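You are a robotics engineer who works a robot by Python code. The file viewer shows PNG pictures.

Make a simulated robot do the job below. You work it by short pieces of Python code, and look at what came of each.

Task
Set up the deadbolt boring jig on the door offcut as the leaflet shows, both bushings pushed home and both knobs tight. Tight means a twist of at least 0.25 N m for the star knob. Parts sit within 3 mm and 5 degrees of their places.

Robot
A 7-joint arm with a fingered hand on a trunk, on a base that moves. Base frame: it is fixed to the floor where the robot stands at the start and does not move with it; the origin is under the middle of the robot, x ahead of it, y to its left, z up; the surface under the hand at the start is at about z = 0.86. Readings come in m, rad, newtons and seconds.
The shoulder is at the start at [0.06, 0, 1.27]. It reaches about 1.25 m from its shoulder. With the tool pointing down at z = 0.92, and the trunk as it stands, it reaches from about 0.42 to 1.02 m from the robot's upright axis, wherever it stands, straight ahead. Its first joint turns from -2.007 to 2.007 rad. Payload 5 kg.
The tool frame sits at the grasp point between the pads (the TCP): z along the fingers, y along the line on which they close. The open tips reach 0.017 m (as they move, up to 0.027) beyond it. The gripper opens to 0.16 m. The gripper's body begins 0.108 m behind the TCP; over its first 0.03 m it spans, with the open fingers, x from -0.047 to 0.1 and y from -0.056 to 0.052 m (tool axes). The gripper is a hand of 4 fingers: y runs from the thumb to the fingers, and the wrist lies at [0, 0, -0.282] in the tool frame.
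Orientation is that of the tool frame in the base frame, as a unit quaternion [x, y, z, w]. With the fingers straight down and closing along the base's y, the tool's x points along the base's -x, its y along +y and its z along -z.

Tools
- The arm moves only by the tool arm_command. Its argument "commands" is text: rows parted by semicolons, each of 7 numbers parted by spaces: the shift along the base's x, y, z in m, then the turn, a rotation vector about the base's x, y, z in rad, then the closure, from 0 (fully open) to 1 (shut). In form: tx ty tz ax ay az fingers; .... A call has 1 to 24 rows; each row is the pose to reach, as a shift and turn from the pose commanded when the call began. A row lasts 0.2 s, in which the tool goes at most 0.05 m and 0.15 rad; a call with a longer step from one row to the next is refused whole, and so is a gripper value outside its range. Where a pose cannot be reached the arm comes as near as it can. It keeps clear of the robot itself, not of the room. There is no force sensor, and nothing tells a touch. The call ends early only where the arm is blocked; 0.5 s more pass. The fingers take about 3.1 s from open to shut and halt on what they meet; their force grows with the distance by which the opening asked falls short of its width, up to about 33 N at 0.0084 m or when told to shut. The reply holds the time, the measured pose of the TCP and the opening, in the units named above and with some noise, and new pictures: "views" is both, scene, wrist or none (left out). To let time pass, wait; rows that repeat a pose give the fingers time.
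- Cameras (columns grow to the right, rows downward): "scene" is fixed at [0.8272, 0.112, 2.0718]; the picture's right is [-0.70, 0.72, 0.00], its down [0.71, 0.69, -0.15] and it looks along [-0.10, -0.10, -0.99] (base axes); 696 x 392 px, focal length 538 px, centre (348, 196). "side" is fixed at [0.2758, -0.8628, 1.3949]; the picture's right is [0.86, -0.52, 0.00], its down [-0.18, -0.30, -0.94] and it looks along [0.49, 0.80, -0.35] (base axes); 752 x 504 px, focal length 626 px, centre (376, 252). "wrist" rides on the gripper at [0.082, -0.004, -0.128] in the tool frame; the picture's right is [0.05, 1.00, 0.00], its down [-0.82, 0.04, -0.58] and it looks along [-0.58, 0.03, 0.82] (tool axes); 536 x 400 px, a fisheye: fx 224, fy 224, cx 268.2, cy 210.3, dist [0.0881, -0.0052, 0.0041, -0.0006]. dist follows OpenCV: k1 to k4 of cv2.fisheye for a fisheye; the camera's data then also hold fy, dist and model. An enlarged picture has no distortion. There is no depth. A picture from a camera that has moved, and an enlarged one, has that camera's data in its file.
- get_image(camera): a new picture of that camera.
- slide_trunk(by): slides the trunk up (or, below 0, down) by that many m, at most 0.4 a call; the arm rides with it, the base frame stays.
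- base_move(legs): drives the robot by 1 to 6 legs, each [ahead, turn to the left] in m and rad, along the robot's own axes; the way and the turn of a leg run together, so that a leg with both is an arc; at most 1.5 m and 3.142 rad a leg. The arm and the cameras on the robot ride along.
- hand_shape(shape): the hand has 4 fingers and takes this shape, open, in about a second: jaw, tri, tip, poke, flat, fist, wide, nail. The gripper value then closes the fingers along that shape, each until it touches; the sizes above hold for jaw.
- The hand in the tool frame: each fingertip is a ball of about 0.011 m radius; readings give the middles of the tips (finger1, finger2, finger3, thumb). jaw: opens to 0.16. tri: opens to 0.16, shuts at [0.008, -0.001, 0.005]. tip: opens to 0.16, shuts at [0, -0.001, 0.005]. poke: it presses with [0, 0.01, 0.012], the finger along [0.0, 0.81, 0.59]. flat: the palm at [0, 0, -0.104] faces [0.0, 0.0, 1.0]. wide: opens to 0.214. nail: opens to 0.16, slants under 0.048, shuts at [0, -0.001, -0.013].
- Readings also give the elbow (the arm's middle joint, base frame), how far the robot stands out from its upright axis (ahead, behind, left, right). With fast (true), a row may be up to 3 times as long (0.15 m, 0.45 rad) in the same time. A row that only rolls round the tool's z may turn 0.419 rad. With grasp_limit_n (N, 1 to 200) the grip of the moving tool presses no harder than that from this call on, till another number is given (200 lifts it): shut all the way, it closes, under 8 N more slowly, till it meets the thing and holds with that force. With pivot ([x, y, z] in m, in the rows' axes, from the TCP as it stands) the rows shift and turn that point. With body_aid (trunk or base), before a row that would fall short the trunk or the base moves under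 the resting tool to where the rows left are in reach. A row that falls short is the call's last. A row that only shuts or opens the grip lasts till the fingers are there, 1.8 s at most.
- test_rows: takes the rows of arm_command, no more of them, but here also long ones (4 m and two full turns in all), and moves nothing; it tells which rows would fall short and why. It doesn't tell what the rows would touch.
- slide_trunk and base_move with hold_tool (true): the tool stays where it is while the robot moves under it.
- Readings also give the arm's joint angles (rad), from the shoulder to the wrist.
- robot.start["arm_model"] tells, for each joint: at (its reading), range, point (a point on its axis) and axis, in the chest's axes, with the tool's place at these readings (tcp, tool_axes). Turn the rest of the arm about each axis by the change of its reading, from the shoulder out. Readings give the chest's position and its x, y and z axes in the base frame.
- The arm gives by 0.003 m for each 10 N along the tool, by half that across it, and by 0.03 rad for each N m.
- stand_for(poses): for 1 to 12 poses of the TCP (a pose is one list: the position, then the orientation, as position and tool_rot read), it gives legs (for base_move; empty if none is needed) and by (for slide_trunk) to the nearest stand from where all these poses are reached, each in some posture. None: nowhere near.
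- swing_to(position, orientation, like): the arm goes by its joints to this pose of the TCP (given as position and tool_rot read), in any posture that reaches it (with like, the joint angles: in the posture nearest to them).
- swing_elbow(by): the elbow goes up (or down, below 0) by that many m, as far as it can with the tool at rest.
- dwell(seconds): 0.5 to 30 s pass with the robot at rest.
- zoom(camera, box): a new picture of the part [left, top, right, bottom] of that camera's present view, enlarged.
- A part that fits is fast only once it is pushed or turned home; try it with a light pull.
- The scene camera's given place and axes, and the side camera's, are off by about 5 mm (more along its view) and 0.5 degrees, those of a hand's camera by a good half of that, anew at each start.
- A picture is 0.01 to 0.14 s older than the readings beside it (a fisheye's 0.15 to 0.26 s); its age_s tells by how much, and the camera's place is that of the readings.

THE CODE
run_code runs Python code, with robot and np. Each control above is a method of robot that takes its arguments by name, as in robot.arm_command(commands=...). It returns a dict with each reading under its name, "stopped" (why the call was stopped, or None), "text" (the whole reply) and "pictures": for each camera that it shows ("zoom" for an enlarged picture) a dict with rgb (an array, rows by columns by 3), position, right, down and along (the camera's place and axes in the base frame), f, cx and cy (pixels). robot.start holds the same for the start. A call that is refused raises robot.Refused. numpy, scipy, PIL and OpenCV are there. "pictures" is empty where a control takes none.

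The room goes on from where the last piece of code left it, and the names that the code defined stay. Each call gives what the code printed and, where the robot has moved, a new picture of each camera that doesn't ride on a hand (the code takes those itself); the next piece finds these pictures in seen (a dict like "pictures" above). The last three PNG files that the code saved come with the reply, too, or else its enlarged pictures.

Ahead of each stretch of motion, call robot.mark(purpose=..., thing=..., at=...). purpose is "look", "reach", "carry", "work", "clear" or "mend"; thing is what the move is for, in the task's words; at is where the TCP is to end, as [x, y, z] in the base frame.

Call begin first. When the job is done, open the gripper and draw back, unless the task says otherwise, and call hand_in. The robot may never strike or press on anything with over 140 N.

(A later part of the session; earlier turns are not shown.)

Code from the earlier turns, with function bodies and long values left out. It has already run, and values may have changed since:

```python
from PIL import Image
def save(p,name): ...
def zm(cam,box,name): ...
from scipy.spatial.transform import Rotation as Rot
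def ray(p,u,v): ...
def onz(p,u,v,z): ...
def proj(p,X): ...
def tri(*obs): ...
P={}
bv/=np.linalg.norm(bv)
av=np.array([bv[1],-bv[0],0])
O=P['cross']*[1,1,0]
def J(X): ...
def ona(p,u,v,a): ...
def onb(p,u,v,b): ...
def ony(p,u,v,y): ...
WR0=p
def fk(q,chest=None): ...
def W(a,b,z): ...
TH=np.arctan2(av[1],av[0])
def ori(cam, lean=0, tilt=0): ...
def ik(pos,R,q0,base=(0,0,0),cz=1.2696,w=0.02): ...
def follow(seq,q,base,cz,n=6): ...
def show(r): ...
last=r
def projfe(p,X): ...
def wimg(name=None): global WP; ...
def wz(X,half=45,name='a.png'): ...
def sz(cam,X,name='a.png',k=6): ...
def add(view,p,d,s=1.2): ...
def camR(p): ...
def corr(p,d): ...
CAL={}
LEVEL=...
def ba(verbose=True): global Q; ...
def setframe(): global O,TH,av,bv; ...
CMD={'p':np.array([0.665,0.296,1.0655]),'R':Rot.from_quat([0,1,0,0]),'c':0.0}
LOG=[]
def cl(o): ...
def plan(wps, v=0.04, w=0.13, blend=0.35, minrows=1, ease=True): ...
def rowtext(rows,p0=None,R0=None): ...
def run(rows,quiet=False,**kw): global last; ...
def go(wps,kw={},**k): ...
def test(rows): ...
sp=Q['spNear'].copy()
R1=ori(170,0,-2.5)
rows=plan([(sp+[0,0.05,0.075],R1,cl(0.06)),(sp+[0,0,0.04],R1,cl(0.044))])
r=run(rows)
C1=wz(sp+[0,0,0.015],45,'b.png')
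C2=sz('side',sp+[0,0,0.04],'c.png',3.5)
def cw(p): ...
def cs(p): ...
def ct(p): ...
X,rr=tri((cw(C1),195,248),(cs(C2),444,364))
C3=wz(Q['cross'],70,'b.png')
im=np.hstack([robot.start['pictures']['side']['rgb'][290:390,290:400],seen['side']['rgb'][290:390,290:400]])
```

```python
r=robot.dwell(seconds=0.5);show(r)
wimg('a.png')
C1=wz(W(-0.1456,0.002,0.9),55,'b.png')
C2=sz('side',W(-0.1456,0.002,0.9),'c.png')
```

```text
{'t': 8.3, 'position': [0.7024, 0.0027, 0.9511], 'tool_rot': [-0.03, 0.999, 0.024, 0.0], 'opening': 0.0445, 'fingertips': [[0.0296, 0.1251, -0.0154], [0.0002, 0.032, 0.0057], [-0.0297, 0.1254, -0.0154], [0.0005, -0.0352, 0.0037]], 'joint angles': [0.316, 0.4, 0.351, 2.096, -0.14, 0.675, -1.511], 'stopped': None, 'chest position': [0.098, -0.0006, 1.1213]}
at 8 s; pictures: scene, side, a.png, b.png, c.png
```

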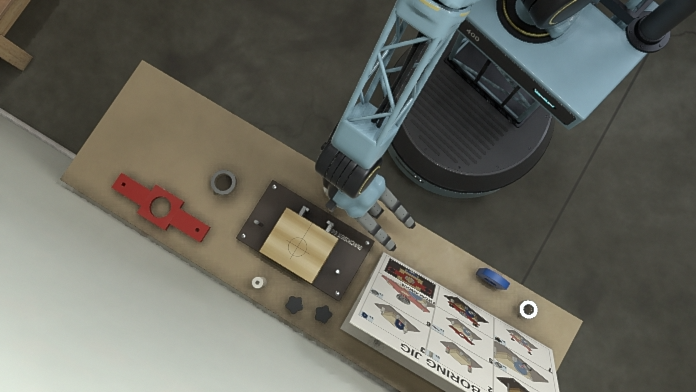

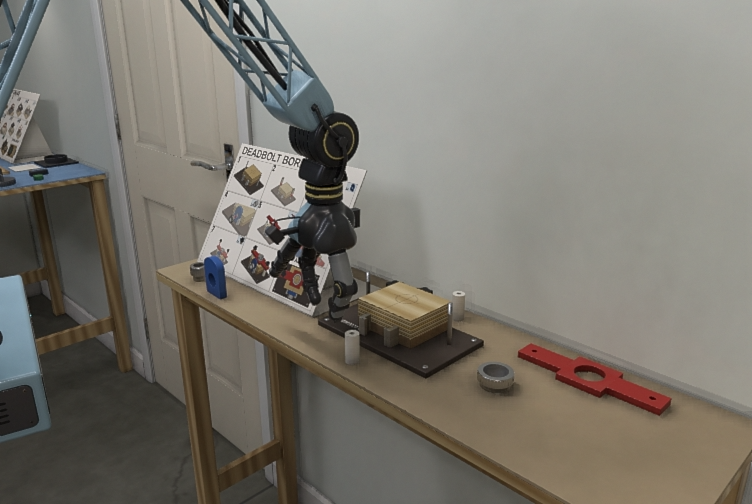

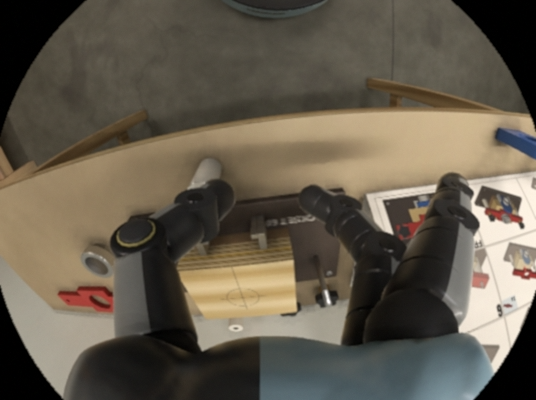

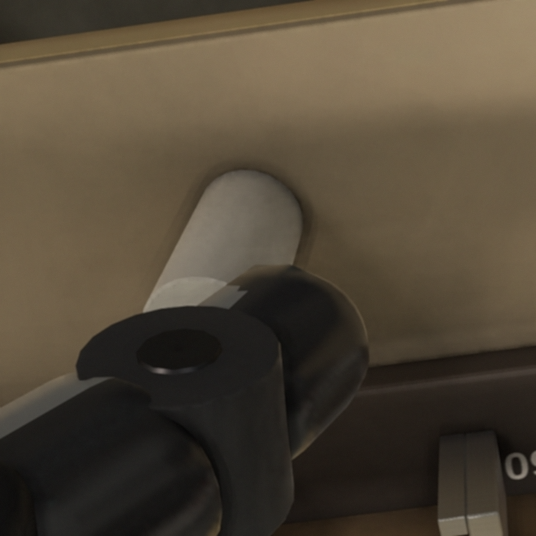

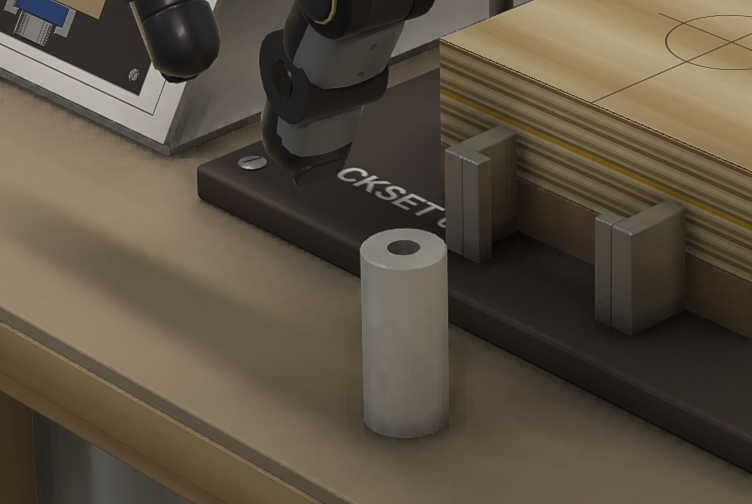

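```python
X=onz(cs(C2),403.5,247.5,0.9129);print(X,J(X))
print('base by wrist',J(onz(cw(C1),252,217,0.8605)))
sp=X.copy()
R1=ori(165,0,-2.5)
robot.mark(purpose='reach',thing='near spacer',at=list(sp+[0,0,-0.004]))
r=go([(sp+[0,0,0.032]+R1.apply([0,0.0015,0]),R1,None)],v=0.025)
wimg()
C1=wz(sp+[0,0,0.0],45,'a.png')
C3=wz(Q['cross'],70,'b.png')
C2=sz('side',sp+[0,0,0.01],'c.png')
print(proj(cw(C1),sp),proj(cs(C2),sp),r['fingertips'])
```

```text
[ 0.7247 -0.0503  0.9129] [-0.1438 -0.011   0.9129]
base by wrist [-0.1443 -0.012   0.8605]
t 9.5 rows 4 cmdJ [-0.1434 -0.0096  0.945 ] err mm [-1.4  0.3  0. ] mrad [4.4 2.5 3.3] open 0.0445 q [0.372, 0.443, 0.316, 2.039, -0.133, 0.688, -1.524] stopped None
[[263.4421 283.946 ]] [[367.524  307.5529]] [[0.0296, 0.1251, -0.0154], [0.0002, 0.032, 0.0057], [-0.0297, 0.1254, -0.0154], [0.0005, -0.0352, 0.0037]]
at 9 s; pictures: scene, side, a.png, b.png, c.png
```

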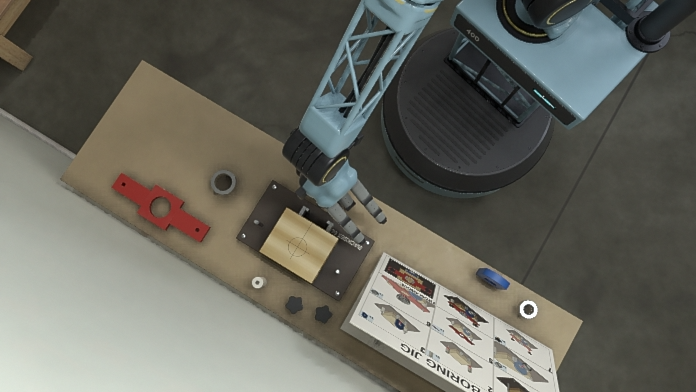

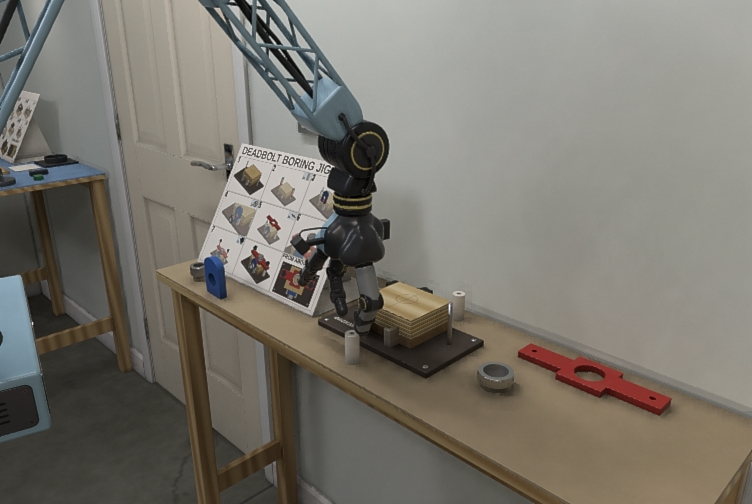

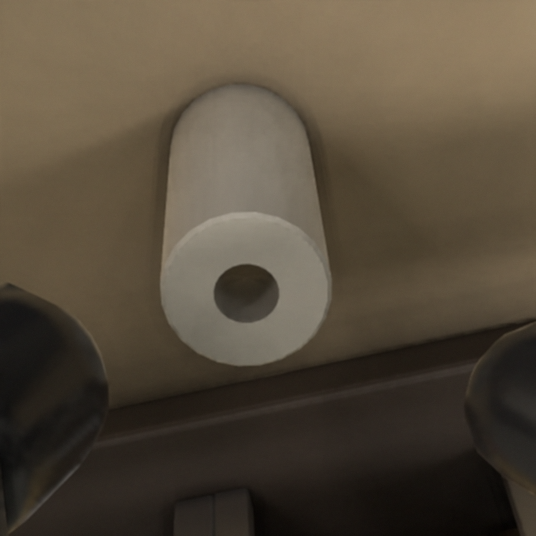

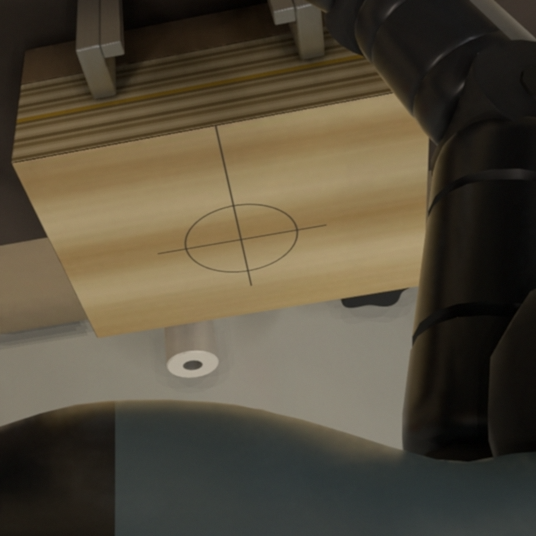

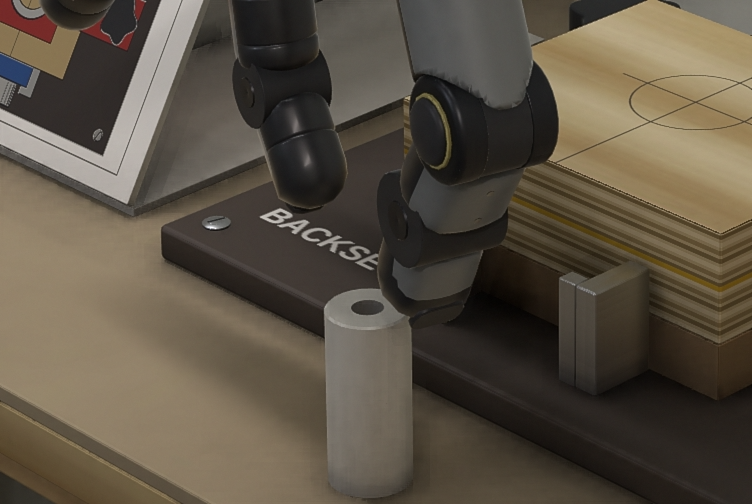

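```python
def camtool(p,pos,R): 
    return R.inv().apply(np.array(p['position'])-pos), R.inv().as_matrix()@camR(p)
print(camtool(WR0,np.array(robot.start['position']),Rot.from_quat(robot.start['tool_rot'])))
print(camtool(WP,np.array(last['position']),Rot.from_quat(last['tool_rot'])))
print(camtool(WP,CMD['p'],CMD['R']))
pf,Rf,_=fk(last['joint angles']);pf=pf+last['chest position'];print(pf,last['position'],CMD['p'],camtool(WP,pf,Rot.from_matrix(Rf)))
P['sp1']=sp.copy()
add('side',C2,{'sp1':(367.5,307.5)})
add('w3',C1,{'sp1':(247,293)})
add('w3',C3,{'cross':(241.5,239),'wood_fr':(13,161),'line_front':(216,127),'spFar':(192.5,365)})
LEVEL[3].append('sp1')
s=ba();setframe();print(Q['sp1'],J(Q['sp1']),O,np.degrees(TH),Q['cross'])
print({k:v for k,v in C1.items() if k!='rgb'})
for nm,pos,R_ in (('cmd',CMD['p'],CMD['R']),('read',np.array(last['position']),Rot.from_quat(last['tool_rot']))):
    T=pos+R_.apply(last['fingertips'])
    print(nm,proj(cw(C1),T[[3,1]]),proj(C1,T[[3,1]]),C1['f']*0.011/((T[[3,1]]-C1['position'])@C1['along']))
T1=wz(CMD['p'],75,'a.png')
```

```text
(array([ 0.0785, -0.004 , -0.1252]), array([[ 0.0512, -0.8156, -0.5763],
       [ 0.9987,  0.0426,  0.0284],
       [ 0.0014, -0.577 ,  0.8167]]))
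(array([ 0.0801, -0.0045, -0.1277]), array([[ 0.0517, -0.8149, -0.5772],
       [ 0.9986,  0.0416,  0.0308],
       [-0.0011, -0.578 ,  0.816 ]]))
(array([ 0.0811, -0.0051, -0.128 ]), array([[ 0.0548, -0.8164, -0.5748],
       [ 0.9985,  0.0416,  0.0361],
       [-0.0056, -0.5759,  0.8175]]))
[ 0.7221 -0.049   0.9449] [0.7233, -0.0485, 0.945] [ 0.7247 -0.0488  0.945 ] (array([ 0.0788, -0.0038, -0.1279]), array([[ 0.0517, -0.8154, -0.5765],
       [ 0.9986,  0.0425,  0.0294],
       [ 0.0006, -0.5773,  0.8165]]))
mount [ 0.3149 -0.3377 -0.9449] [4.3392 2.0466 0.4713]
scene [ 0.2297 -2.2497  3.0317] [-2.1243 -3.6987 -1.3888]
side [2.9051 0.9661 5.3361] [5.5552 0.3834 3.8989]
w0 [ 0.3678  0.3693 -1.2286] [-1.0711 -0.4506  0.3867]
w1 [-1.0996  0.1439  0.7521] [0.4483 0.3091 0.2266]
w3 [ 0.6102 -0.5583  0.2596] [ 1.288   0.4635 -0.5407]
rms 0.44051266363004293 [('w1', 'wood_fl', array([-2. , -0.1]))]
[ 0.7244 -0.0522  0.9126] [-0.1441 -0.0112  0.9126] [ 0.8621 -0.0083  0.    ] 13.26153794654883 [ 0.8622 -0.0083  0.9245]
{'position': array([ 0.6433, -0.0569,  1.0726]), 'right': array([-0.0237,  0.9985,  0.0491]), 'down': array([ 0.8165, -0.009 ,  0.5772]), 'along': array([ 0.5768,  0.0538, -0.8151]), 'f': 1281.1, 'cx': 293.4, 'cy': 467.4, 'age_s': 0.206}
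cmd [[ -5.2587 382.0706]
 [546.1005 399.6335]] [[ -1.7336 372.9951]
 [553.0229 390.9551]] [92.1648 89.6802]
read [[ -3.8351 372.0813]
 [550.5221 389.7277]] [[ -0.3039 362.9282]
 [557.516  380.961 ]] [92.5598 90.2621]
at 9 s; pictures: a.png
```

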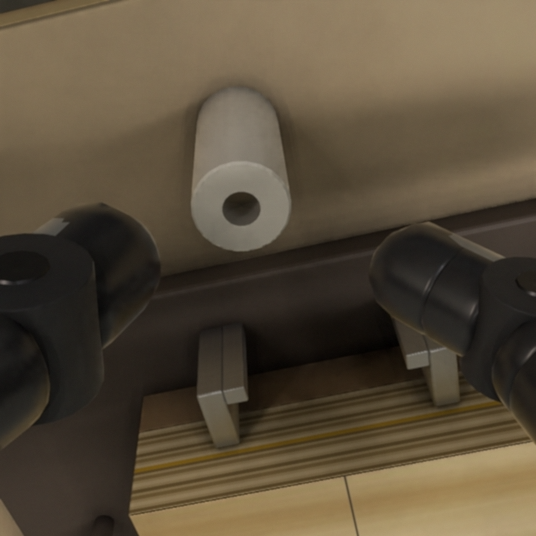

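```python
from PIL import ImageDraw
def cv(p,view): return corr(p,CAL[view]+(CAL['mount'] if view[0]=='w' else 0))
def overlay(p,circles=(),lines=(),name='a.png',scale=1,crop=None):
    im=Image.fromarray(p['rgb']).convert('RGB');im=im.resize((im.width*scale,im.height*scale),Image.BICUBIC);d=ImageDraw.Draw(im)
    for X,r_,col in circles:
        u,v=(proj(p,X)[0])*scale;rr=p['f']*r_/((np.array(X)-p['position'])@p['along'])*scale
        d.ellipse([u-rr,v-rr,u+rr,v+rr],outline=col)
    for L,col in lines:
        d.line([tuple(x) for x in proj(p,np.array(L))*scale],fill=col)
    if crop: im=im.crop([c*scale for c in crop])
    im.save(name)
T=CMD['p']+CMD['R'].apply(last['fingertips'])
print(T[[3,1]])
print(tri((cv(T1,'w3'),103,264),(cs(C2),428,283)),tri((cv(T1,'w3'),423,277),(cs(C2),305,168)))
overlay(cv(T1,'w3'),[(T[3],0.011,'red'),(T[1],0.011,'red'),(Q['sp1'],0.012,'lime')],name='a.png')
overlay(cs(C2),[(T[3],0.011,'red'),(T[1],0.011,'red'),(T[0],0.011,'red')],name='b.png')
```

```text
[[ 0.7231 -0.0837  0.9397]
 [ 0.7255 -0.0166  0.9407]]
(array([ 0.7267, -0.0824,  0.933 ]), [0.000449687780635282, 0.0004496877806354548]) (array([ 0.7267, -0.0139,  0.9391]), [0.00044081381068918746, 0.00044081381068928146])
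at 9 s; pictures: a.png, b.png
```

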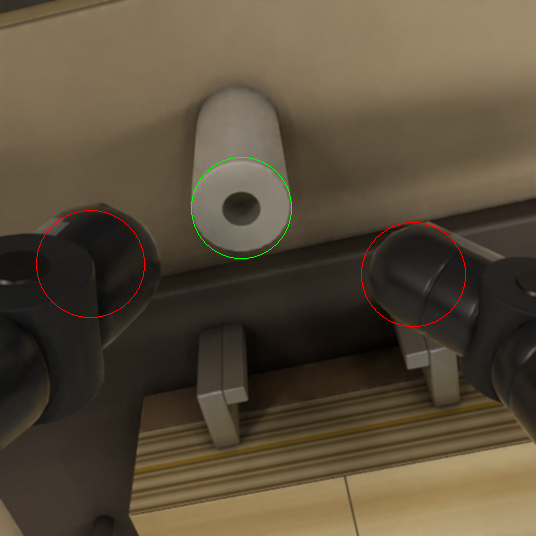

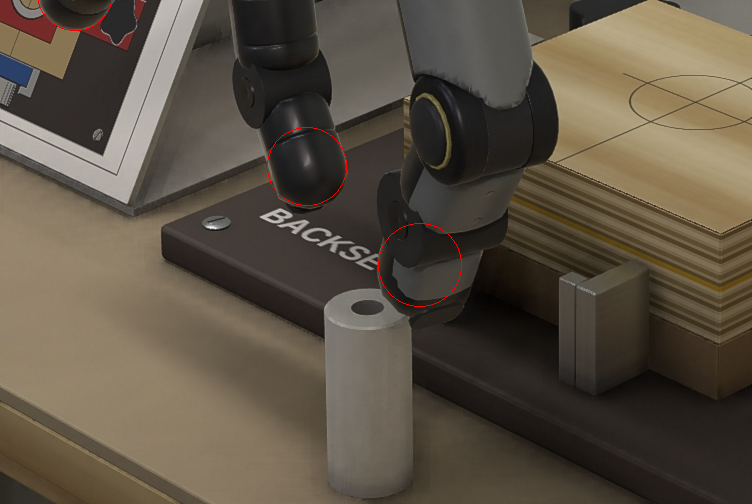

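```python
g=CMD['p']+[-0.0008,-0.004,-0.0365]
rows=plan([(CMD['p']+[-0.0008,-0.004,-0.012],None,None),(g,None,None)],v=0.012)
rows.append((g,CMD['R'],1.0))
r=run(rows,grasp_limit_n=10);print(r['fingertips'])
wimg()
T1=wz(CMD['p'],60,'a.png')
C2=sz('side',Q['sp1']+[0,0,-0.01],'b.png')
print(proj(cs(C2),Q['sp1']))
```

```text
t 12.6 rows 6 cmdJ [-0.1447 -0.0116  0.9085] err mm [-1.  -0.3 -0.9] mrad [4.4 2.5 3.3] open 0.0192 q [0.361, 0.499, 0.297, 2.053, -0.159, 0.62, -1.511] stopped None
[[0.0297, 0.1141, -0.0075], [0.0006, 0.0161, 0.0057], [-0.0298, 0.1146, -0.0077], [-0.0001, -0.0241, 0.0039]]
[[364.5956 241.686 ]]
at 13 s; pictures: scene, side, a.png, b.png
```

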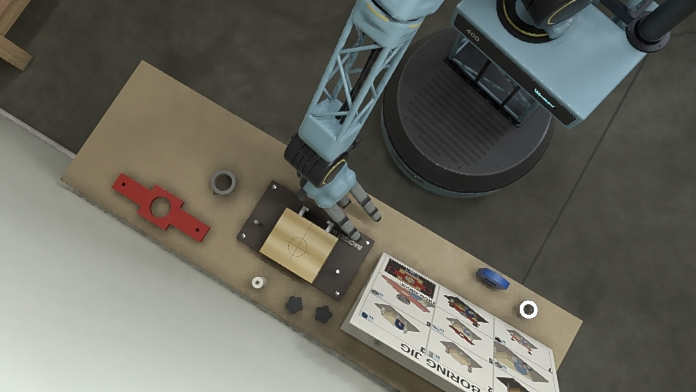

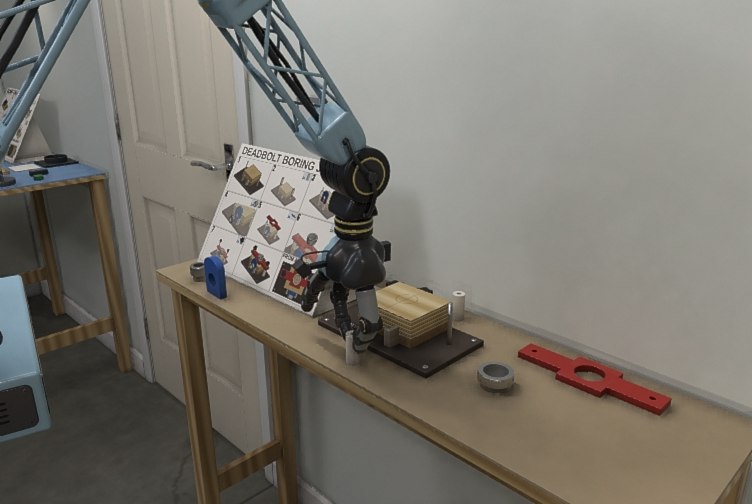

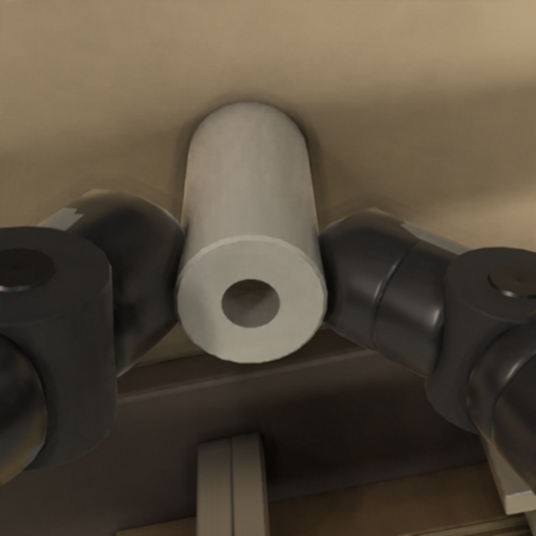

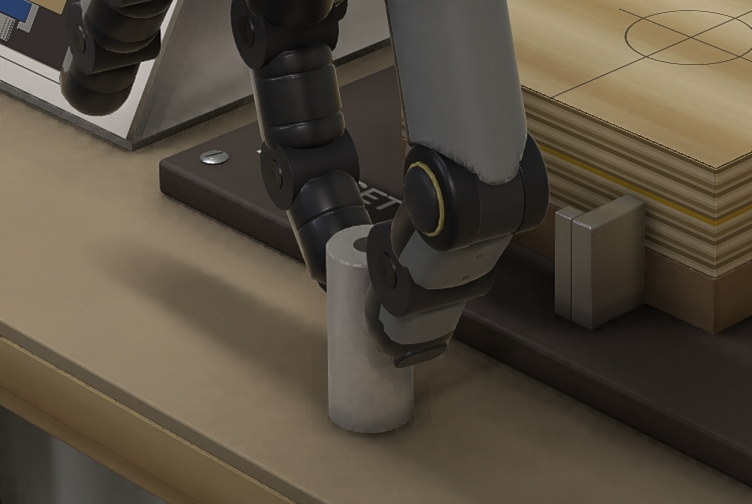

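```python
held=CMD['R'].inv().apply(np.array([0.7246,-0.0538,0.860])-CMD['p'])   # spacer's bottom centre in the tool frame
print(held)
R2=ori(120,0,-2.5)
tgt=Q['studR']+[0,0,0.008]-R2.apply(held)
robot.mark(purpose='carry',thing='spacer onto the right stud',at=list(tgt-[0,0,0.086]))
rows=plan([(CMD['p']+[0,0,0.025],None,None),(CMD['p']+[0.005,-0.01,0.10],ori(155,0,-2.5),None),(tgt+[0,0,0.01],R2,None),(tgt,R2,None)],v=0.03)
rows.append(rows[-1])
r=run(rows);print(r['fingertips'])
wimg('a.png')
T1=wz(Q['studR']+[0,0,0.02],55,'b.png')
C2=sz('side',Q['studR']+[0,0,0.015],'c.png')
```

```text
[-0.0007 -0.0031  0.0484]
t 15.3 rows 12 cmdJ [ 0.0005 -0.0989  1.0067] err mm [-1.7 -0.5 -1.9] mrad [ 1.4 -1.5  5.7] open 0.0189 q [0.25, 0.604, 0.131, 1.56, -0.047, 0.955, -0.873] stopped None
[[0.0304, 0.0948, 0.0045], [0.0001, 0.0169, 0.0062], [-0.0306, 0.0957, 0.0043], [-0.0001, -0.0241, 0.0039]]
at 15 s; pictures: scene, side, a.png, b.png, c.png
```

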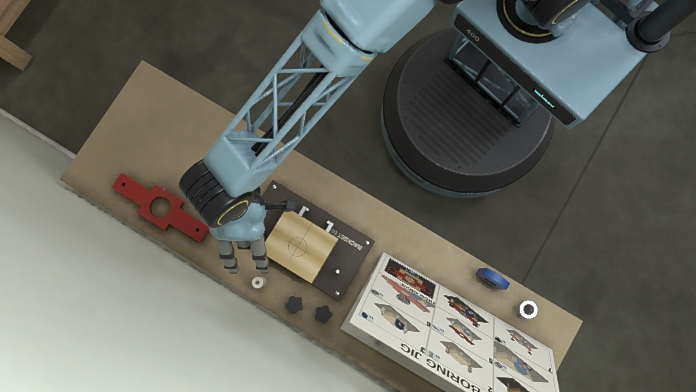

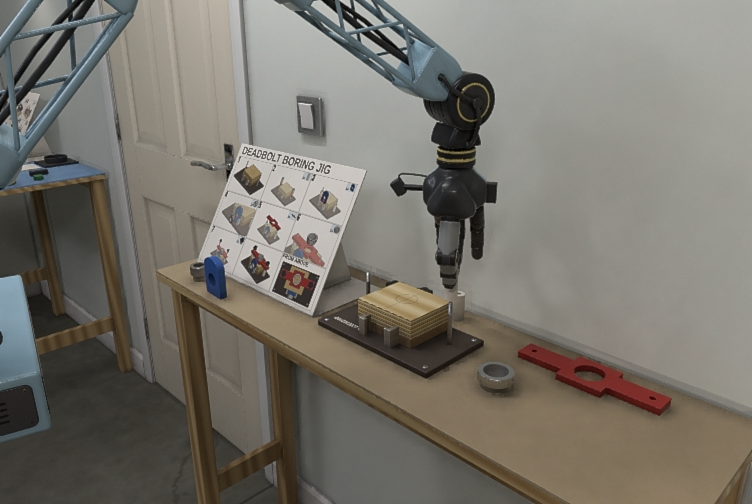

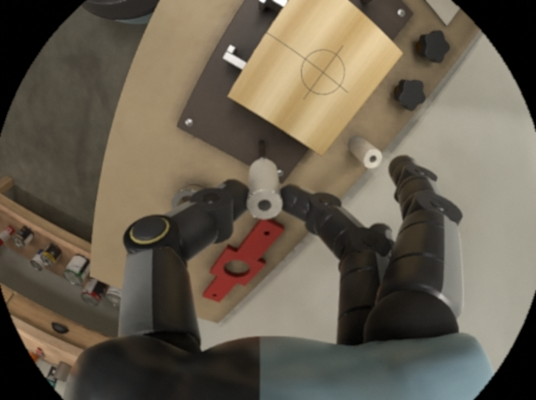

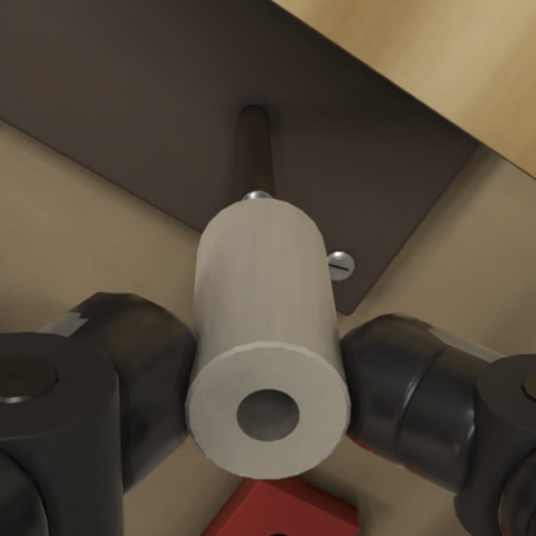

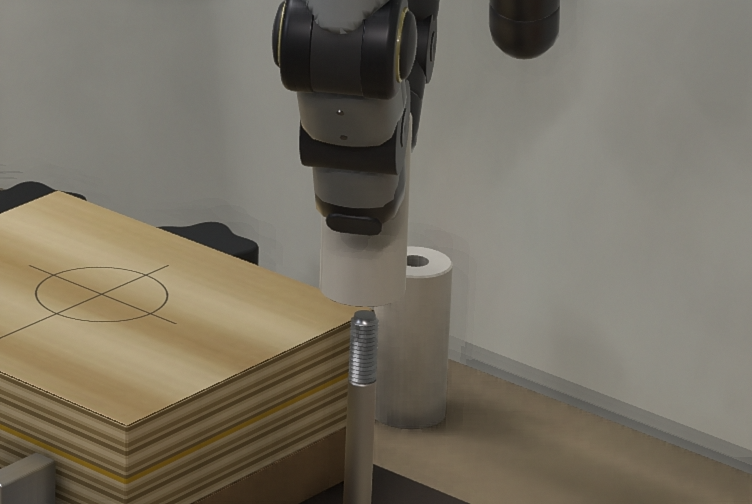

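```python
from scipy.ndimage import map_coordinates,gaussian_filter
def silh(p,A,axis,ss,rad,win=0.0025,sig=1.0):
    # lateral place (m) of both silhouette edges of a cylinder near the line A+s*axis
    img=gaussian_filter(p['rgb'].astype(float),(sig,sig,0));out=[]
    axis=np.array(axis,float);n=np.cross(A-p['position'],axis);n/=np.linalg.norm(n)
    if n@p['right']<0 and abs(n@p['right'])>0.3: n=-n
    for s_ in ss:
        C_=A+axis*s_;e=[]
        for sg in (-1,1):
            t=sg*rad+np.linspace(-win,win,101)
            acc=0
            for ds in (-0.0006,0,0.0006):
                uv=proj(p,C_+axis*ds+np.outer(t,n))
                acc=acc+np.stack([map_coordinates(img[...,c],[uv[:,1]-0.5,uv[:,0]-0.5],order=1) for c in range(3)],1)
            gr=np.linalg.norm(np.gradient(acc,axis=0),axis=1);e.append(t[np.argmax(gr)])
        out.append((s_,(e[0]+e[1])/2*1000,(e[1]-e[0])*1000))
    return n,np.array(out)
A=Q['studR']*[1,1,0]
for nm,p_ in (('side',cs(C2)),('wrist',cw(T1))):
    n,o=silh(p_,A,[0,0,1],[0.88,0.89,0.90,0.91,0.92,0.925,0.935,0.94,0.945] if nm=='side' else [0.878,0.885,0.89,0.9,0.91,0.92,0.925],0.004);print(nm,'stud',n);print(o.T)
    n,o=silh(p_,A,[0,0,1],[0.957,0.96,0.964,0.968,0.972,0.976,0.98,0.99,1.0],0.012);print(nm,'spacer');print(o.T)
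```

```text
side stud [ 0.7806 -0.6251  0.    ]
[[ 0.88   0.89   0.9    0.91   0.92   0.925  0.935  0.94   0.945]
 [-2.5   -2.5   -0.025 -0.1    0.75   0.     0.6    0.6   -0.05 ]
 [ 8.     8.     8.05   7.8    9.3    8.3    6.7    6.3    7.8  ]]
side spacer
[[ 0.957  0.96   0.964  0.968  0.972  0.976  0.98   0.99   1.   ]
 [-0.8   -0.975 -1.    -0.95  -0.9    0.1   -1.05  -2.5   -1.425]
 [23.3   24.25  23.8   24.1   23.6   21.4   23.8   24.    21.85 ]]
wrist stud [ 0.647   0.7625 -0.    ]
[[ 0.878  0.885  0.89   0.9    0.91   0.92   0.925]
 [-0.45  -0.825 -0.9   -1.475 -0.35  -1.575 -0.25 ]
 [ 8.     8.55   8.3    9.35   7.2    9.55   3.5  ]]
wrist spacer
[[ 0.957  0.96   0.964  0.968  0.972  0.976  0.98   0.99   1.   ]
 [-0.65  -0.6   -0.8   -0.85  -0.8   -0.875 -1.65  -0.95  -1.   ]
 [24.    24.4   24.2   24.2   24.1   24.15  25.7   22.    23.5  ]]
at 15 s; pictures: none, as the robot has not moved
```

```python
d=0.0009*np.array([0.7806,-0.6251,0])+0.0003*np.array([0.647,0.7625,0])
p0=CMD['p']+d
r=run([(p0+[0,0,-0.002],CMD['R'],1.0),(p0+[0,0,-0.005],CMD['R'],1.0),(p0+[0,0,-0.008],CMD['R'],1.0),(p0+[0,0,-0.011],CMD['R'],1.0)])
wimg()
T1=wz(Q['studR']+[0,0,0.015],55,'b.png')
C2=sz('side',Q['studR']+[0,0,0.015],'c.png')
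for nm,p_ in (('side',cs(C2)),('wrist',cw(T1))):
    n,o=silh(p_,A,[0,0,1],[0.948,0.952,0.956,0.96,0.964,0.968,0.98,0.99],0.012);print(nm,'spacer');print(o.T)
```

```text
t 16.3 rows 4 cmdJ [ 0.0013 -0.0994  0.9957] err mm [-0.2  0.4 -0.8] mrad [ 0.6 -3.3  5.7] open 0.0189 q [0.246, 0.616, 0.131, 1.566, -0.051, 0.935, -0.871] stopped None
side spacer
[[ 0.948  0.952  0.956  0.96   0.964  0.968  0.98   0.99 ]
 [ 0.475  0.55   0.55   0.4    0.25   0.925 -1.95   0.075]
 [23.65  24.    24.1   24.1   24.    22.55  24.6   23.45 ]]
wrist spacer
[[ 0.948  0.952  0.956  0.96   0.964  0.968  0.98   0.99 ]
 [ 1.55   1.25   1.225  1.175  1.15  -0.275  1.325  0.9  ]
 [24.8   24.3   24.25  24.25  24.3   27.05  22.75  23.7  ]]
at 16 s; pictures: scene, side, b.png, c.png
```

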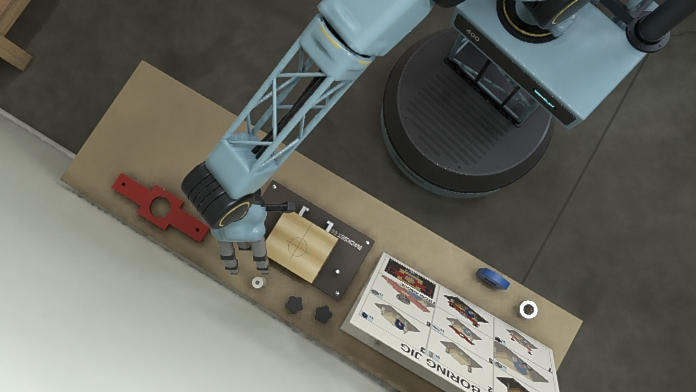

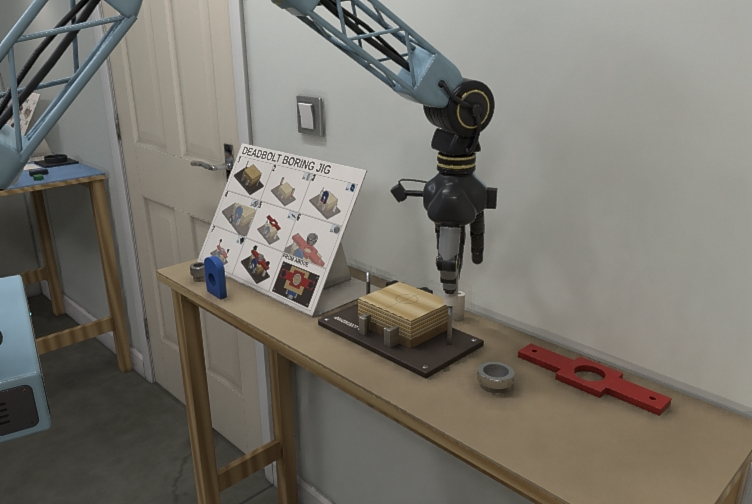

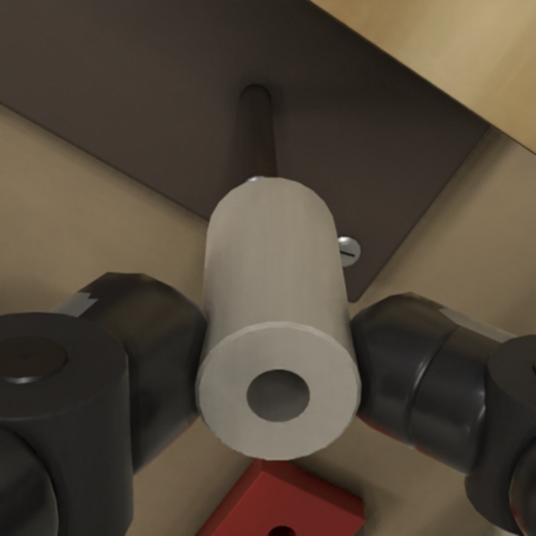

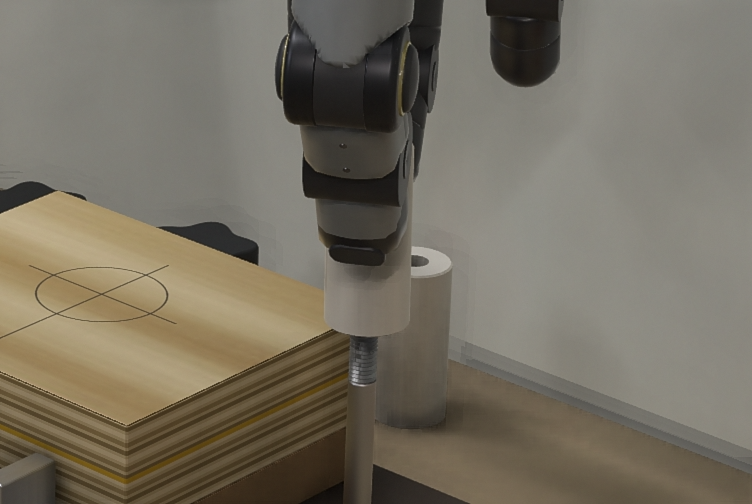

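```python
d=-0.0004*np.array([0.7806,-0.6251,0])-0.0009*np.array([0.647,0.7625,0])
p0=CMD['p']+d
r=run([(p0+[0,0,-z],CMD['R'],1.0) for z in (0,0.002,0.005,0.008,0.012)])
wimg()
T1=wz(Q['studR']+[0,0,0.005],55,'b.png')
C2=sz('side',Q['studR']+[0,0,0.015],'c.png')
for nm,p_ in (('side',cs(C2)),('wrist',cw(T1))):
    n,o=silh(p_,A,[0,0,1],[0.938,0.942,0.946,0.95,0.954,0.958,0.97,0.98],0.012);print(nm,'spacer');print(o.T)
    n,o=silh(p_,A,[0,0,1],[0.876,0.88,0.885,0.89,0.9,0.91],0.004,0.002);print(o.T)
```

```text
t 17.7 rows 5 cmdJ [ 0.0003 -0.0996  0.9837] err mm [-1.4  0.6 -0.8] mrad [ 0.6 -3.3  5.7] open 0.0188 q [0.246, 0.628, 0.131, 1.576, -0.052, 0.913, -0.871] stopped None
side spacer
[[ 0.938  0.942  0.946  0.95   0.954  0.958  0.97   0.98 ]
 [ 0.025 -0.15  -0.15  -0.475 -0.075 -0.925 -1.925 -1.5  ]
 [24.05  24.    23.7   24.05  23.45  24.65  25.15  26.   ]]
[[ 0.876  0.88   0.885  0.89   0.9    0.91 ]
 [-2.    -2.    -2.    -2.    -0.02  -0.1  ]
 [ 8.     8.     8.     8.     8.04   7.8  ]]
wrist spacer
[[ 0.938  0.942  0.946  0.95   0.954  0.958  0.97   0.98 ]
 [ 1.4    1.375  1.3    1.275 -0.3    0.925  1.5    1.15 ]
 [24.    24.15  24.2   24.25  27.4   24.95  23.3   24.3  ]]
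[[ 0.876  0.88   0.885  0.89   0.9    0.91 ]
 [ 1.     0.96   0.62  -0.32  -0.32   1.04 ]
 [ 8.4    8.8    8.68  10.16  10.24   9.92 ]]
at 18 s; pictures: scene, side, b.png, c.png
```

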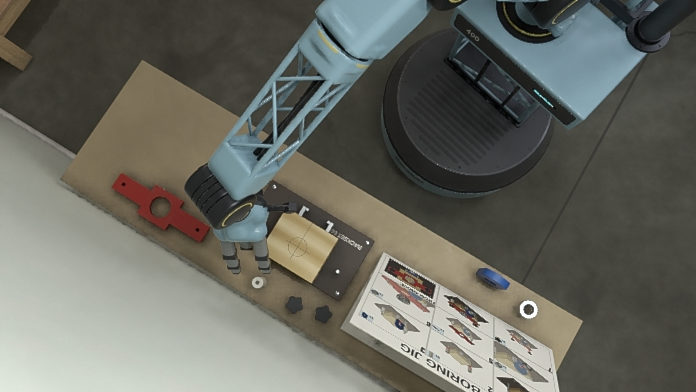

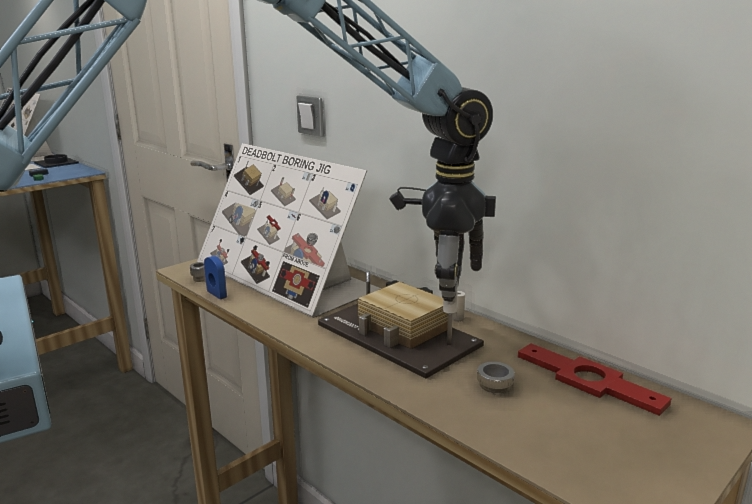

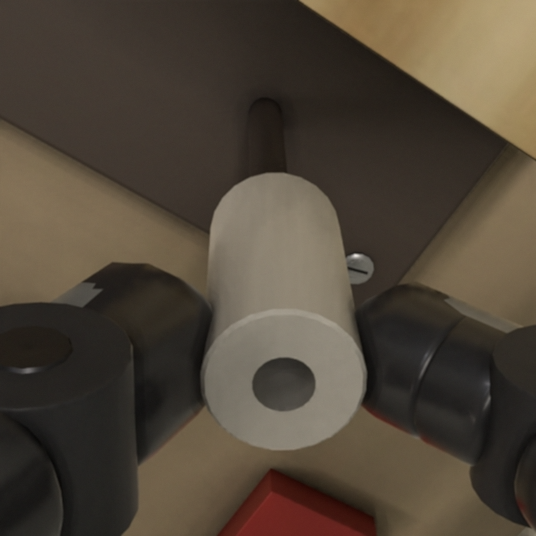

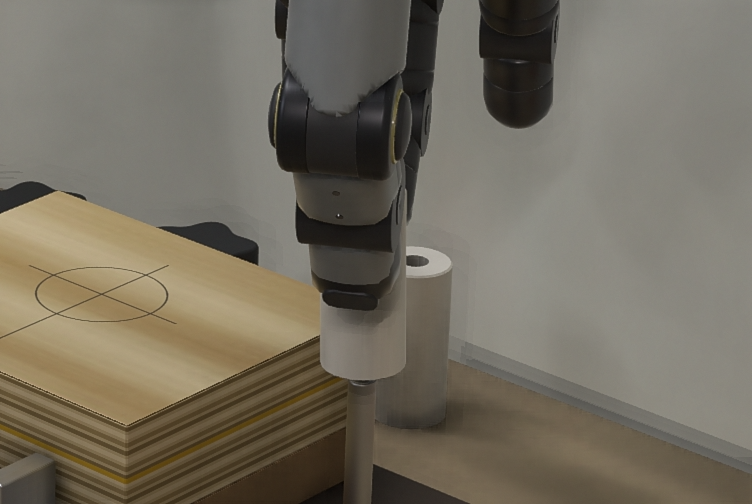

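```python
def about(p_,R_,c_,ang,dz=0):
    Z=Rot.from_euler('z',ang);return c_+Z.apply(p_-c_)+[0,0,dz],Z*R_
cen=CMD['p']+CMD['R'].apply(held)
p1,R3=about(CMD['p'],CMD['R'],cen,np.radians(-3),-0.055)
r=go([(p1,R3,None),(p1+[0,0,-0.008],None,None)],v=0.010)
C2=sz('side',Q['studR']+[0,0,-0.045],'c.png')
print(proj(cs(C2),Q['studR']*[1,1,0]+[0,0,0.872]))
```

```text
t 19.6 rows 8 cmdJ [ 0.0004 -0.0997  0.9207] err mm [-1.  -0.4  0.2] mrad [-0.5  2.8  0.8] open 0.0188 q [0.234, 0.698, 0.11, 1.604, -0.052, 0.817, -0.817] stopped None
[[363.5822 370.2268]]
at 20 s; pictures: scene, side, c.png
```

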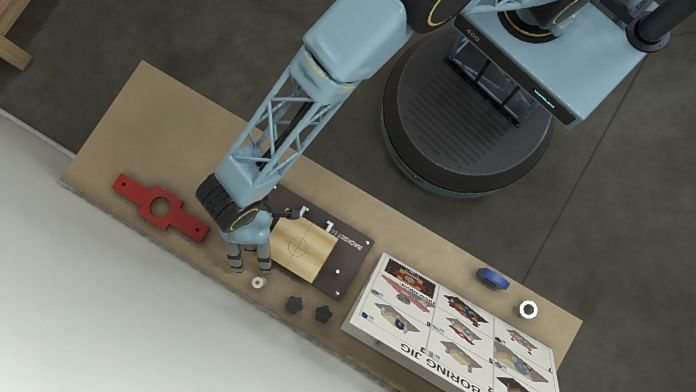

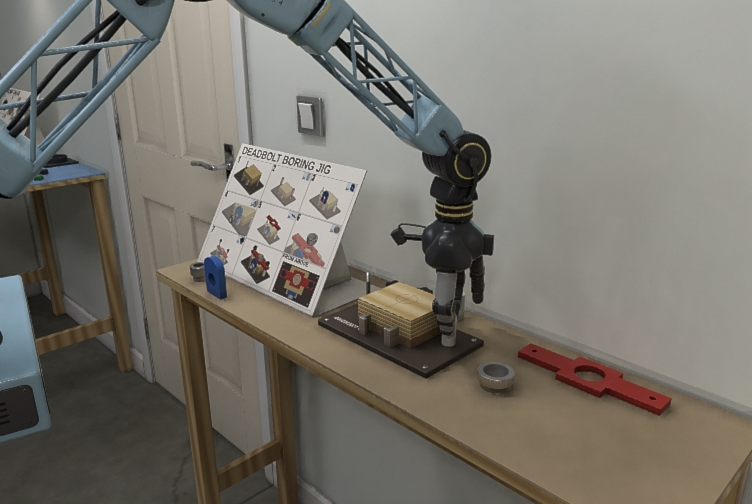

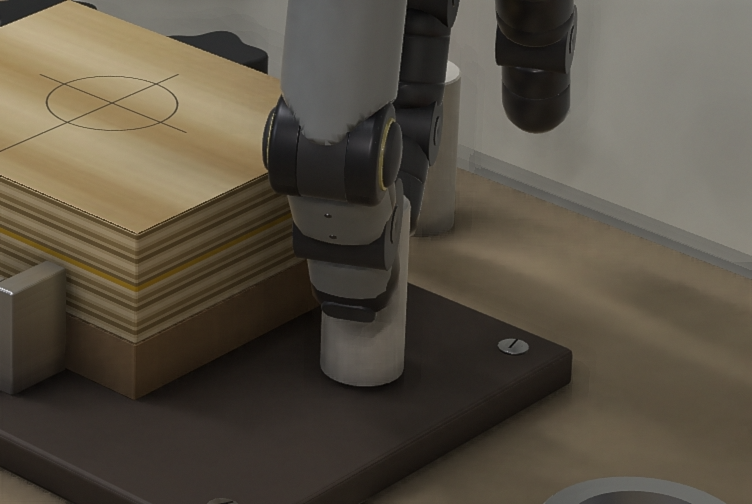

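```python
CT=np.array([0.080,-0.004,-0.128]);CR=np.array([[0.0517,-0.8154,-0.5765],[0.9986,0.0425,0.0294],[0.0006,-0.5773,0.8165]])
def rayfe(u,v):
    x,y=(u-268.2)/224,(v-210.3)/224;td=np.hypot(x,y);th=td;k=[0.0881,-0.0052,0.0041,-0.0006]
    for i in range(20): th=td/(1+k[0]*th**2+k[1]*th**4+k[2]*th**6+k[3]*th**8)
    return np.array([np.sin(th)*x/td,np.sin(th)*y/td,np.cos(th)])
def toolx(u,v,x):
    d=CR@rayfe(u,v);return CT+d*(x-CT[0])/d[0]
for n,u,v,x in [('thumb PIP open',126,236,0.016),('thumb DIP open',130,198,0.013),('thumb PIP .0445',134,233,0.016),('thumb DIP .0445',187,197,0.013),('thumb PIP .019',148,231,0.016),('thumb DIP .019',203,197,0.013),
   ('f2 PIP .019',379,236,0.012),('f2 DIP .019',325,200,0.012),('f2 PIP .0445',392,243,0.012),('f2 DIP .0445',345,201,0.012),('f1 PIP open',446,209,0.042),('f1 PIP far',466,222,0.042),('f1 base',410,318,0.042),('thumb base',150,340,0.013)]:
    print(n,toolx(u,v,x))
wimg('a.png');wz(CMD['p']+CMD['R'].apply([0,0,-0.03]),190,'b.png')
print(J(Q['spFar']),Q['spFar'])
```

```text
thumb PIP open [ 0.016  -0.064  -0.0618]
thumb DIP open [ 0.013  -0.082  -0.0266]
thumb PIP .0445 [ 0.016  -0.061  -0.0594]
thumb DIP .0445 [ 0.013  -0.0467 -0.0234]
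thumb PIP .019 [ 0.016  -0.0547 -0.0574]
thumb DIP .019 [ 0.013  -0.0374 -0.0228]
f2 PIP .019 [ 0.012   0.0549 -0.0498]
f2 DIP .019 [ 0.012   0.0329 -0.0187]
f2 PIP .0445 [ 0.012   0.0602 -0.0549]
f2 DIP .0445 [ 0.012   0.0454 -0.0187]
f1 PIP open [ 0.042   0.0667 -0.0682]
f1 PIP far [ 0.042   0.0711 -0.0763]
f1 base [ 0.042   0.0265 -0.1096]
thumb base [ 0.013  -0.0364 -0.1038]
[ 0.1079 -0.0345  0.9126] [ 0.975  -0.0171  0.9126]
at 20 s; pictures: a.png, b.png
```

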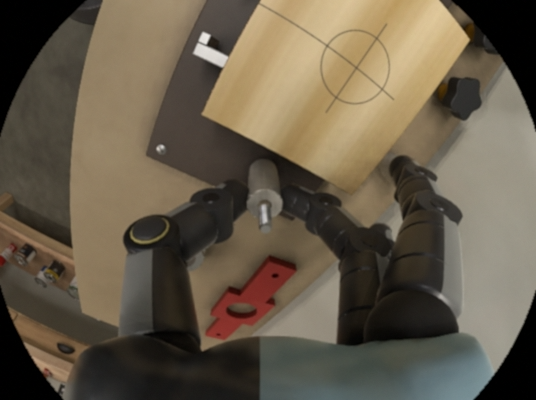

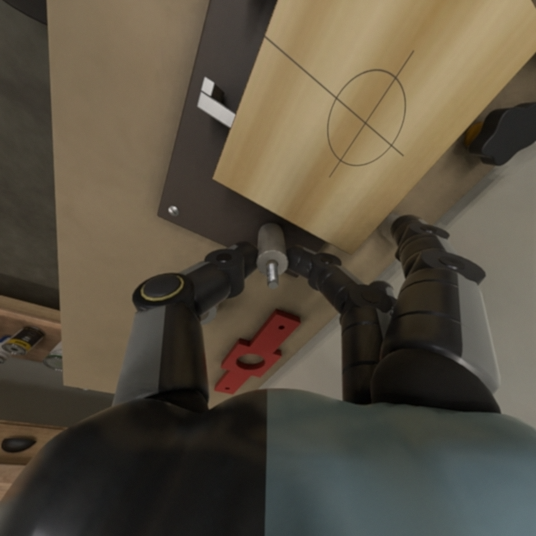

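```python
def hand(o,shape='tip',relax=False):
    S=[];N=[]
    def seg(nm,a_,b_,r0,r1,n=4):
        for s_ in np.linspace(0,1,n): S.append(list(np.array(a_)*(1-s_)+np.array(b_)*s_)+[r0*(1-s_)+r1*s_]);N.append(nm)
    for x in(-0.017,0.017):
        for y in(-0.022,0.02): S.append([x,y,-0.135,0.034]);N.append('palm')
    for y in(-0.006,0.006):
        for z in(-0.125,-0.143): S.append([-0.054,y,z,0.012]);N.append('block')
    S.append([0.088,-0.004,-0.134,0.02]);N.append('cam');S.append([0.06,-0.004,-0.15,0.012]);N.append('cam')
    for z,r_ in((-0.195,0.03),(-0.23,0.04),(-0.282,0.06)): S.append([0,0,z,r_]);N.append('wrist')
    oo=[0.0,0.019,0.0445,0.09,0.16]
    tp,td=np.interp(o,oo,[-.051,-.055,-.061,-.067,-.064]),np.interp(o,oo,[-.029,-.037,-.047,-.064,-.082])
    fp,fd=np.interp(o,oo,[.051,.055,.060,.068,.067]),np.interp(o,oo,[.025,.033,.045,.066,.088])
    seg('thumb',[0,-0.036,-0.104],[0,tp,-0.059],.016,.016);seg('thumb',[0,tp,-0.059],[0,td,-0.023],.016,.014);seg('thumbtip',[0,td,-0.023],[0,-o/2-0.0125,0.004],.014,.0125)
    for i,x in enumerate((0.03,0,-0.03)):
        nm='f%d'%(i+1)
        if shape=='tip' and x!=0:
            ch=[[x,.027,-.108],[x,.069,-.066],[x,.09,-.022],[x,.095,.0045]] if relax else [[x,.027,-.108],[x,.073,-.077],[x,.112,-.04],[x,.125,-.015]]
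        else: ch=[[x,.027,-.108],[x,fp,-.052],[x,fd,-.019],[x,o/2+0.0105,.006]]
        seg(nm,ch[0],ch[1],.013,.013);seg(nm,ch[1],ch[2],.013,.012);seg(nm+'tip',ch[2],ch[3],.012,.0105)
    return np.array(S),N
def sdbox(X,lo,hi):
    q=np.abs(X-(np.array(lo)+hi)/2)-(np.array(hi)-lo)/2
    return np.linalg.norm(np.maximum(q,0),axis=1)+np.minimum(q.max(1),0)
def sdcyl(X,a_,b_,r_,z0,z1):
    q=np.stack([np.hypot(X[:,0]-a_,X[:,1]-b_)-r_,np.abs(X[:,2]-(z0+z1)/2)-(z1-z0)/2],1)
    return np.linalg.norm(np.maximum(q,0),axis=1)+np.minimum(q.max(1),0)
def sdleaf(X):
    Y=X-[-0.089,0,0.862];c_,s_=0.499,0.8666
    return sdbox(np.stack([Y[:,0]*c_+Y[:,2]*s_,Y[:,1],Y[:,0]*s_-Y[:,2]*c_],1),[0,0.164,0],[0.303,0.59,0.004])
WORLD={'wall':lambda X:0.159-X[:,0],'leaflet':sdleaf,'table':lambda X:sdbox(X,[-0.186,-0.556,0.8],[0.154,0.62,0.86]),
 'base':lambda X:sdbox(X,[-0.098,-0.133,0.86],[0.053,0.133,0.872]),'wood':lambda X:sdbox(X,[-0.06,-0.065,0.872],[0.05,0.065,0.9245]),
 'guideR':lambda X:sdbox(X,[-0.083,-0.038,0.872],[-0.06,-0.024,0.9045]),'guideL':lambda X:sdbox(X,[-0.083,0.024,0.872],[-0.06,0.038,0.9045]),
 'studR':lambda X:sdcyl(X,0,-0.1,0.004,0.872,0.9503),'studL':lambda X:sdcyl(X,0,0.1,0.004,0.872,0.9503),
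 'knob1':lambda X:sdcyl(X,0.109,0.056,0.0195,0.86,0.892),'knob2':lambda X:sdcyl(X,0.094,0.120,0.0195,0.86,0.892),
 'spFar':lambda X:sdcyl(X,0.108,-0.0345,0.012,0.86,0.9125),'blue':lambda X:sdbox(X,[-0.171,0.357,0.86],[-0.153,0.42,0.953]),
 'smallB':lambda X:sdcyl(X,-0.142,0.49,0.0195,0.86,0.894),'bigB':lambda X:sdcyl(X,-0.037,-0.222,0.028,0.86,0.887),
 'red':lambda X:sdbox(X,[0.046,-0.437,0.86],[0.122,-0.197,0.872])}
def toJ(X): X=np.atleast_2d(X)-O;return np.stack([X@av,X@bv,X[:,2]],1)
def clear(rows,shape='tip',relax=False,o=None,skip=(),lim=0.02):
    best={}
    rr=[(CMD['p'],CMD['R'],CMD['c'])]+list(rows) if len(rows)>1 else rows
    dense=[rr[0]+(0,)]
    for i in range(1,len(rr)):
        for s_ in (0.5,1): dense.append((rr[i-1][0]*(1-s_)+rr[i][0]*s_,Rot.from_rotvec((rr[i][1]*rr[i-1][1].inv()).as_rotvec()*s_)*rr[i-1][1],rr[i][2],i))
    for p_,R_,c_,i in dense:
        S,N=hand((1-c_)*0.16 if o is None else o,shape,relax);X=toJ(p_+R_.apply(S[:,:3]))
        for k,f_ in WORLD.items():
            if k in skip: continue
            d=f_(X)-S[:,3];j=np.argmin(d)
            if k not in best or d[j]<best[k][0]: best[k]=(d[j],N[j],i)
    print('; '.join('%s %.0f (%s,row %d)'%(k,v[0]*1000,v[1],v[2]) for k,v in best.items() if v[0]<lim))
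sp=Q['spFar'].copy()
RF=ori(180,13,-2.5)
gF=sp+[0,0,-0.007]-RF.apply([0,-0.003,0.005])
p0=CMD['p'].copy()
op=[(p0,CMD['R'],cl(0.036))]
rows=op+plan([(p0+[0,0,0.06],None,cl(0.036)),(W(0.035,-0.075,0.985),ori(168,9,-2.5),cl(0.04)),(gF+[0,0,0.045],RF,cl(0.042)),(gF+[0,0,0.034],RF,cl(0.042))],v=0.03)
rows=[(a_,b_,min(c_,cl(0.036))) for a_,b_,c_ in rows]
clear(rows);test(rows)
clear([(gF,RF,cl(0.042))]);clear([(gF,RF,cl(0.02))],relax=True)
for cam in (240,246,252):
    RL=ori(cam,13,-2.5);clear([(W(0,0.1,0.917)-RL.apply([0,-0.003,0.005]),RL,cl(0.02))],relax=True)
```

```text
wall 16 (block,row 16); wood 9 (f2tip,row 1); studR -5 (thumbtip,row 0); spFar 19 (f1tip,row 0)
every row is in reach
fingertips at the last pose, as now bent (base frame): [[0.923, 0.07, 0.937], [0.97, 0.002, 0.939], [0.98, 0.085, 0.95], [0.979, -0.037, 0.94]]
wall 16 (block,row 0); wood 19 (f1tip,row 0); spFar 6 (thumbtip,row 0)
wall 12 (f3tip,row 0); wood 10 (f1,row 0); knob1 7 (f1tip,row 0); spFar -5 (thumbtip,row 0)
leaflet 7 (f3tip,row 0); wood 6 (thumbtip,row 0); studL 3 (thumbtip,row 0)
leaflet 13 (f3tip,row 0); wood 8 (thumbtip,row 0); studL 3 (thumbtip,row 0)
leaflet 19 (f3tip,row 0); wood 10 (thumbtip,row 0); studL 3 (thumbtip,row 0)
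at 20 s; pictures: scene, side
```

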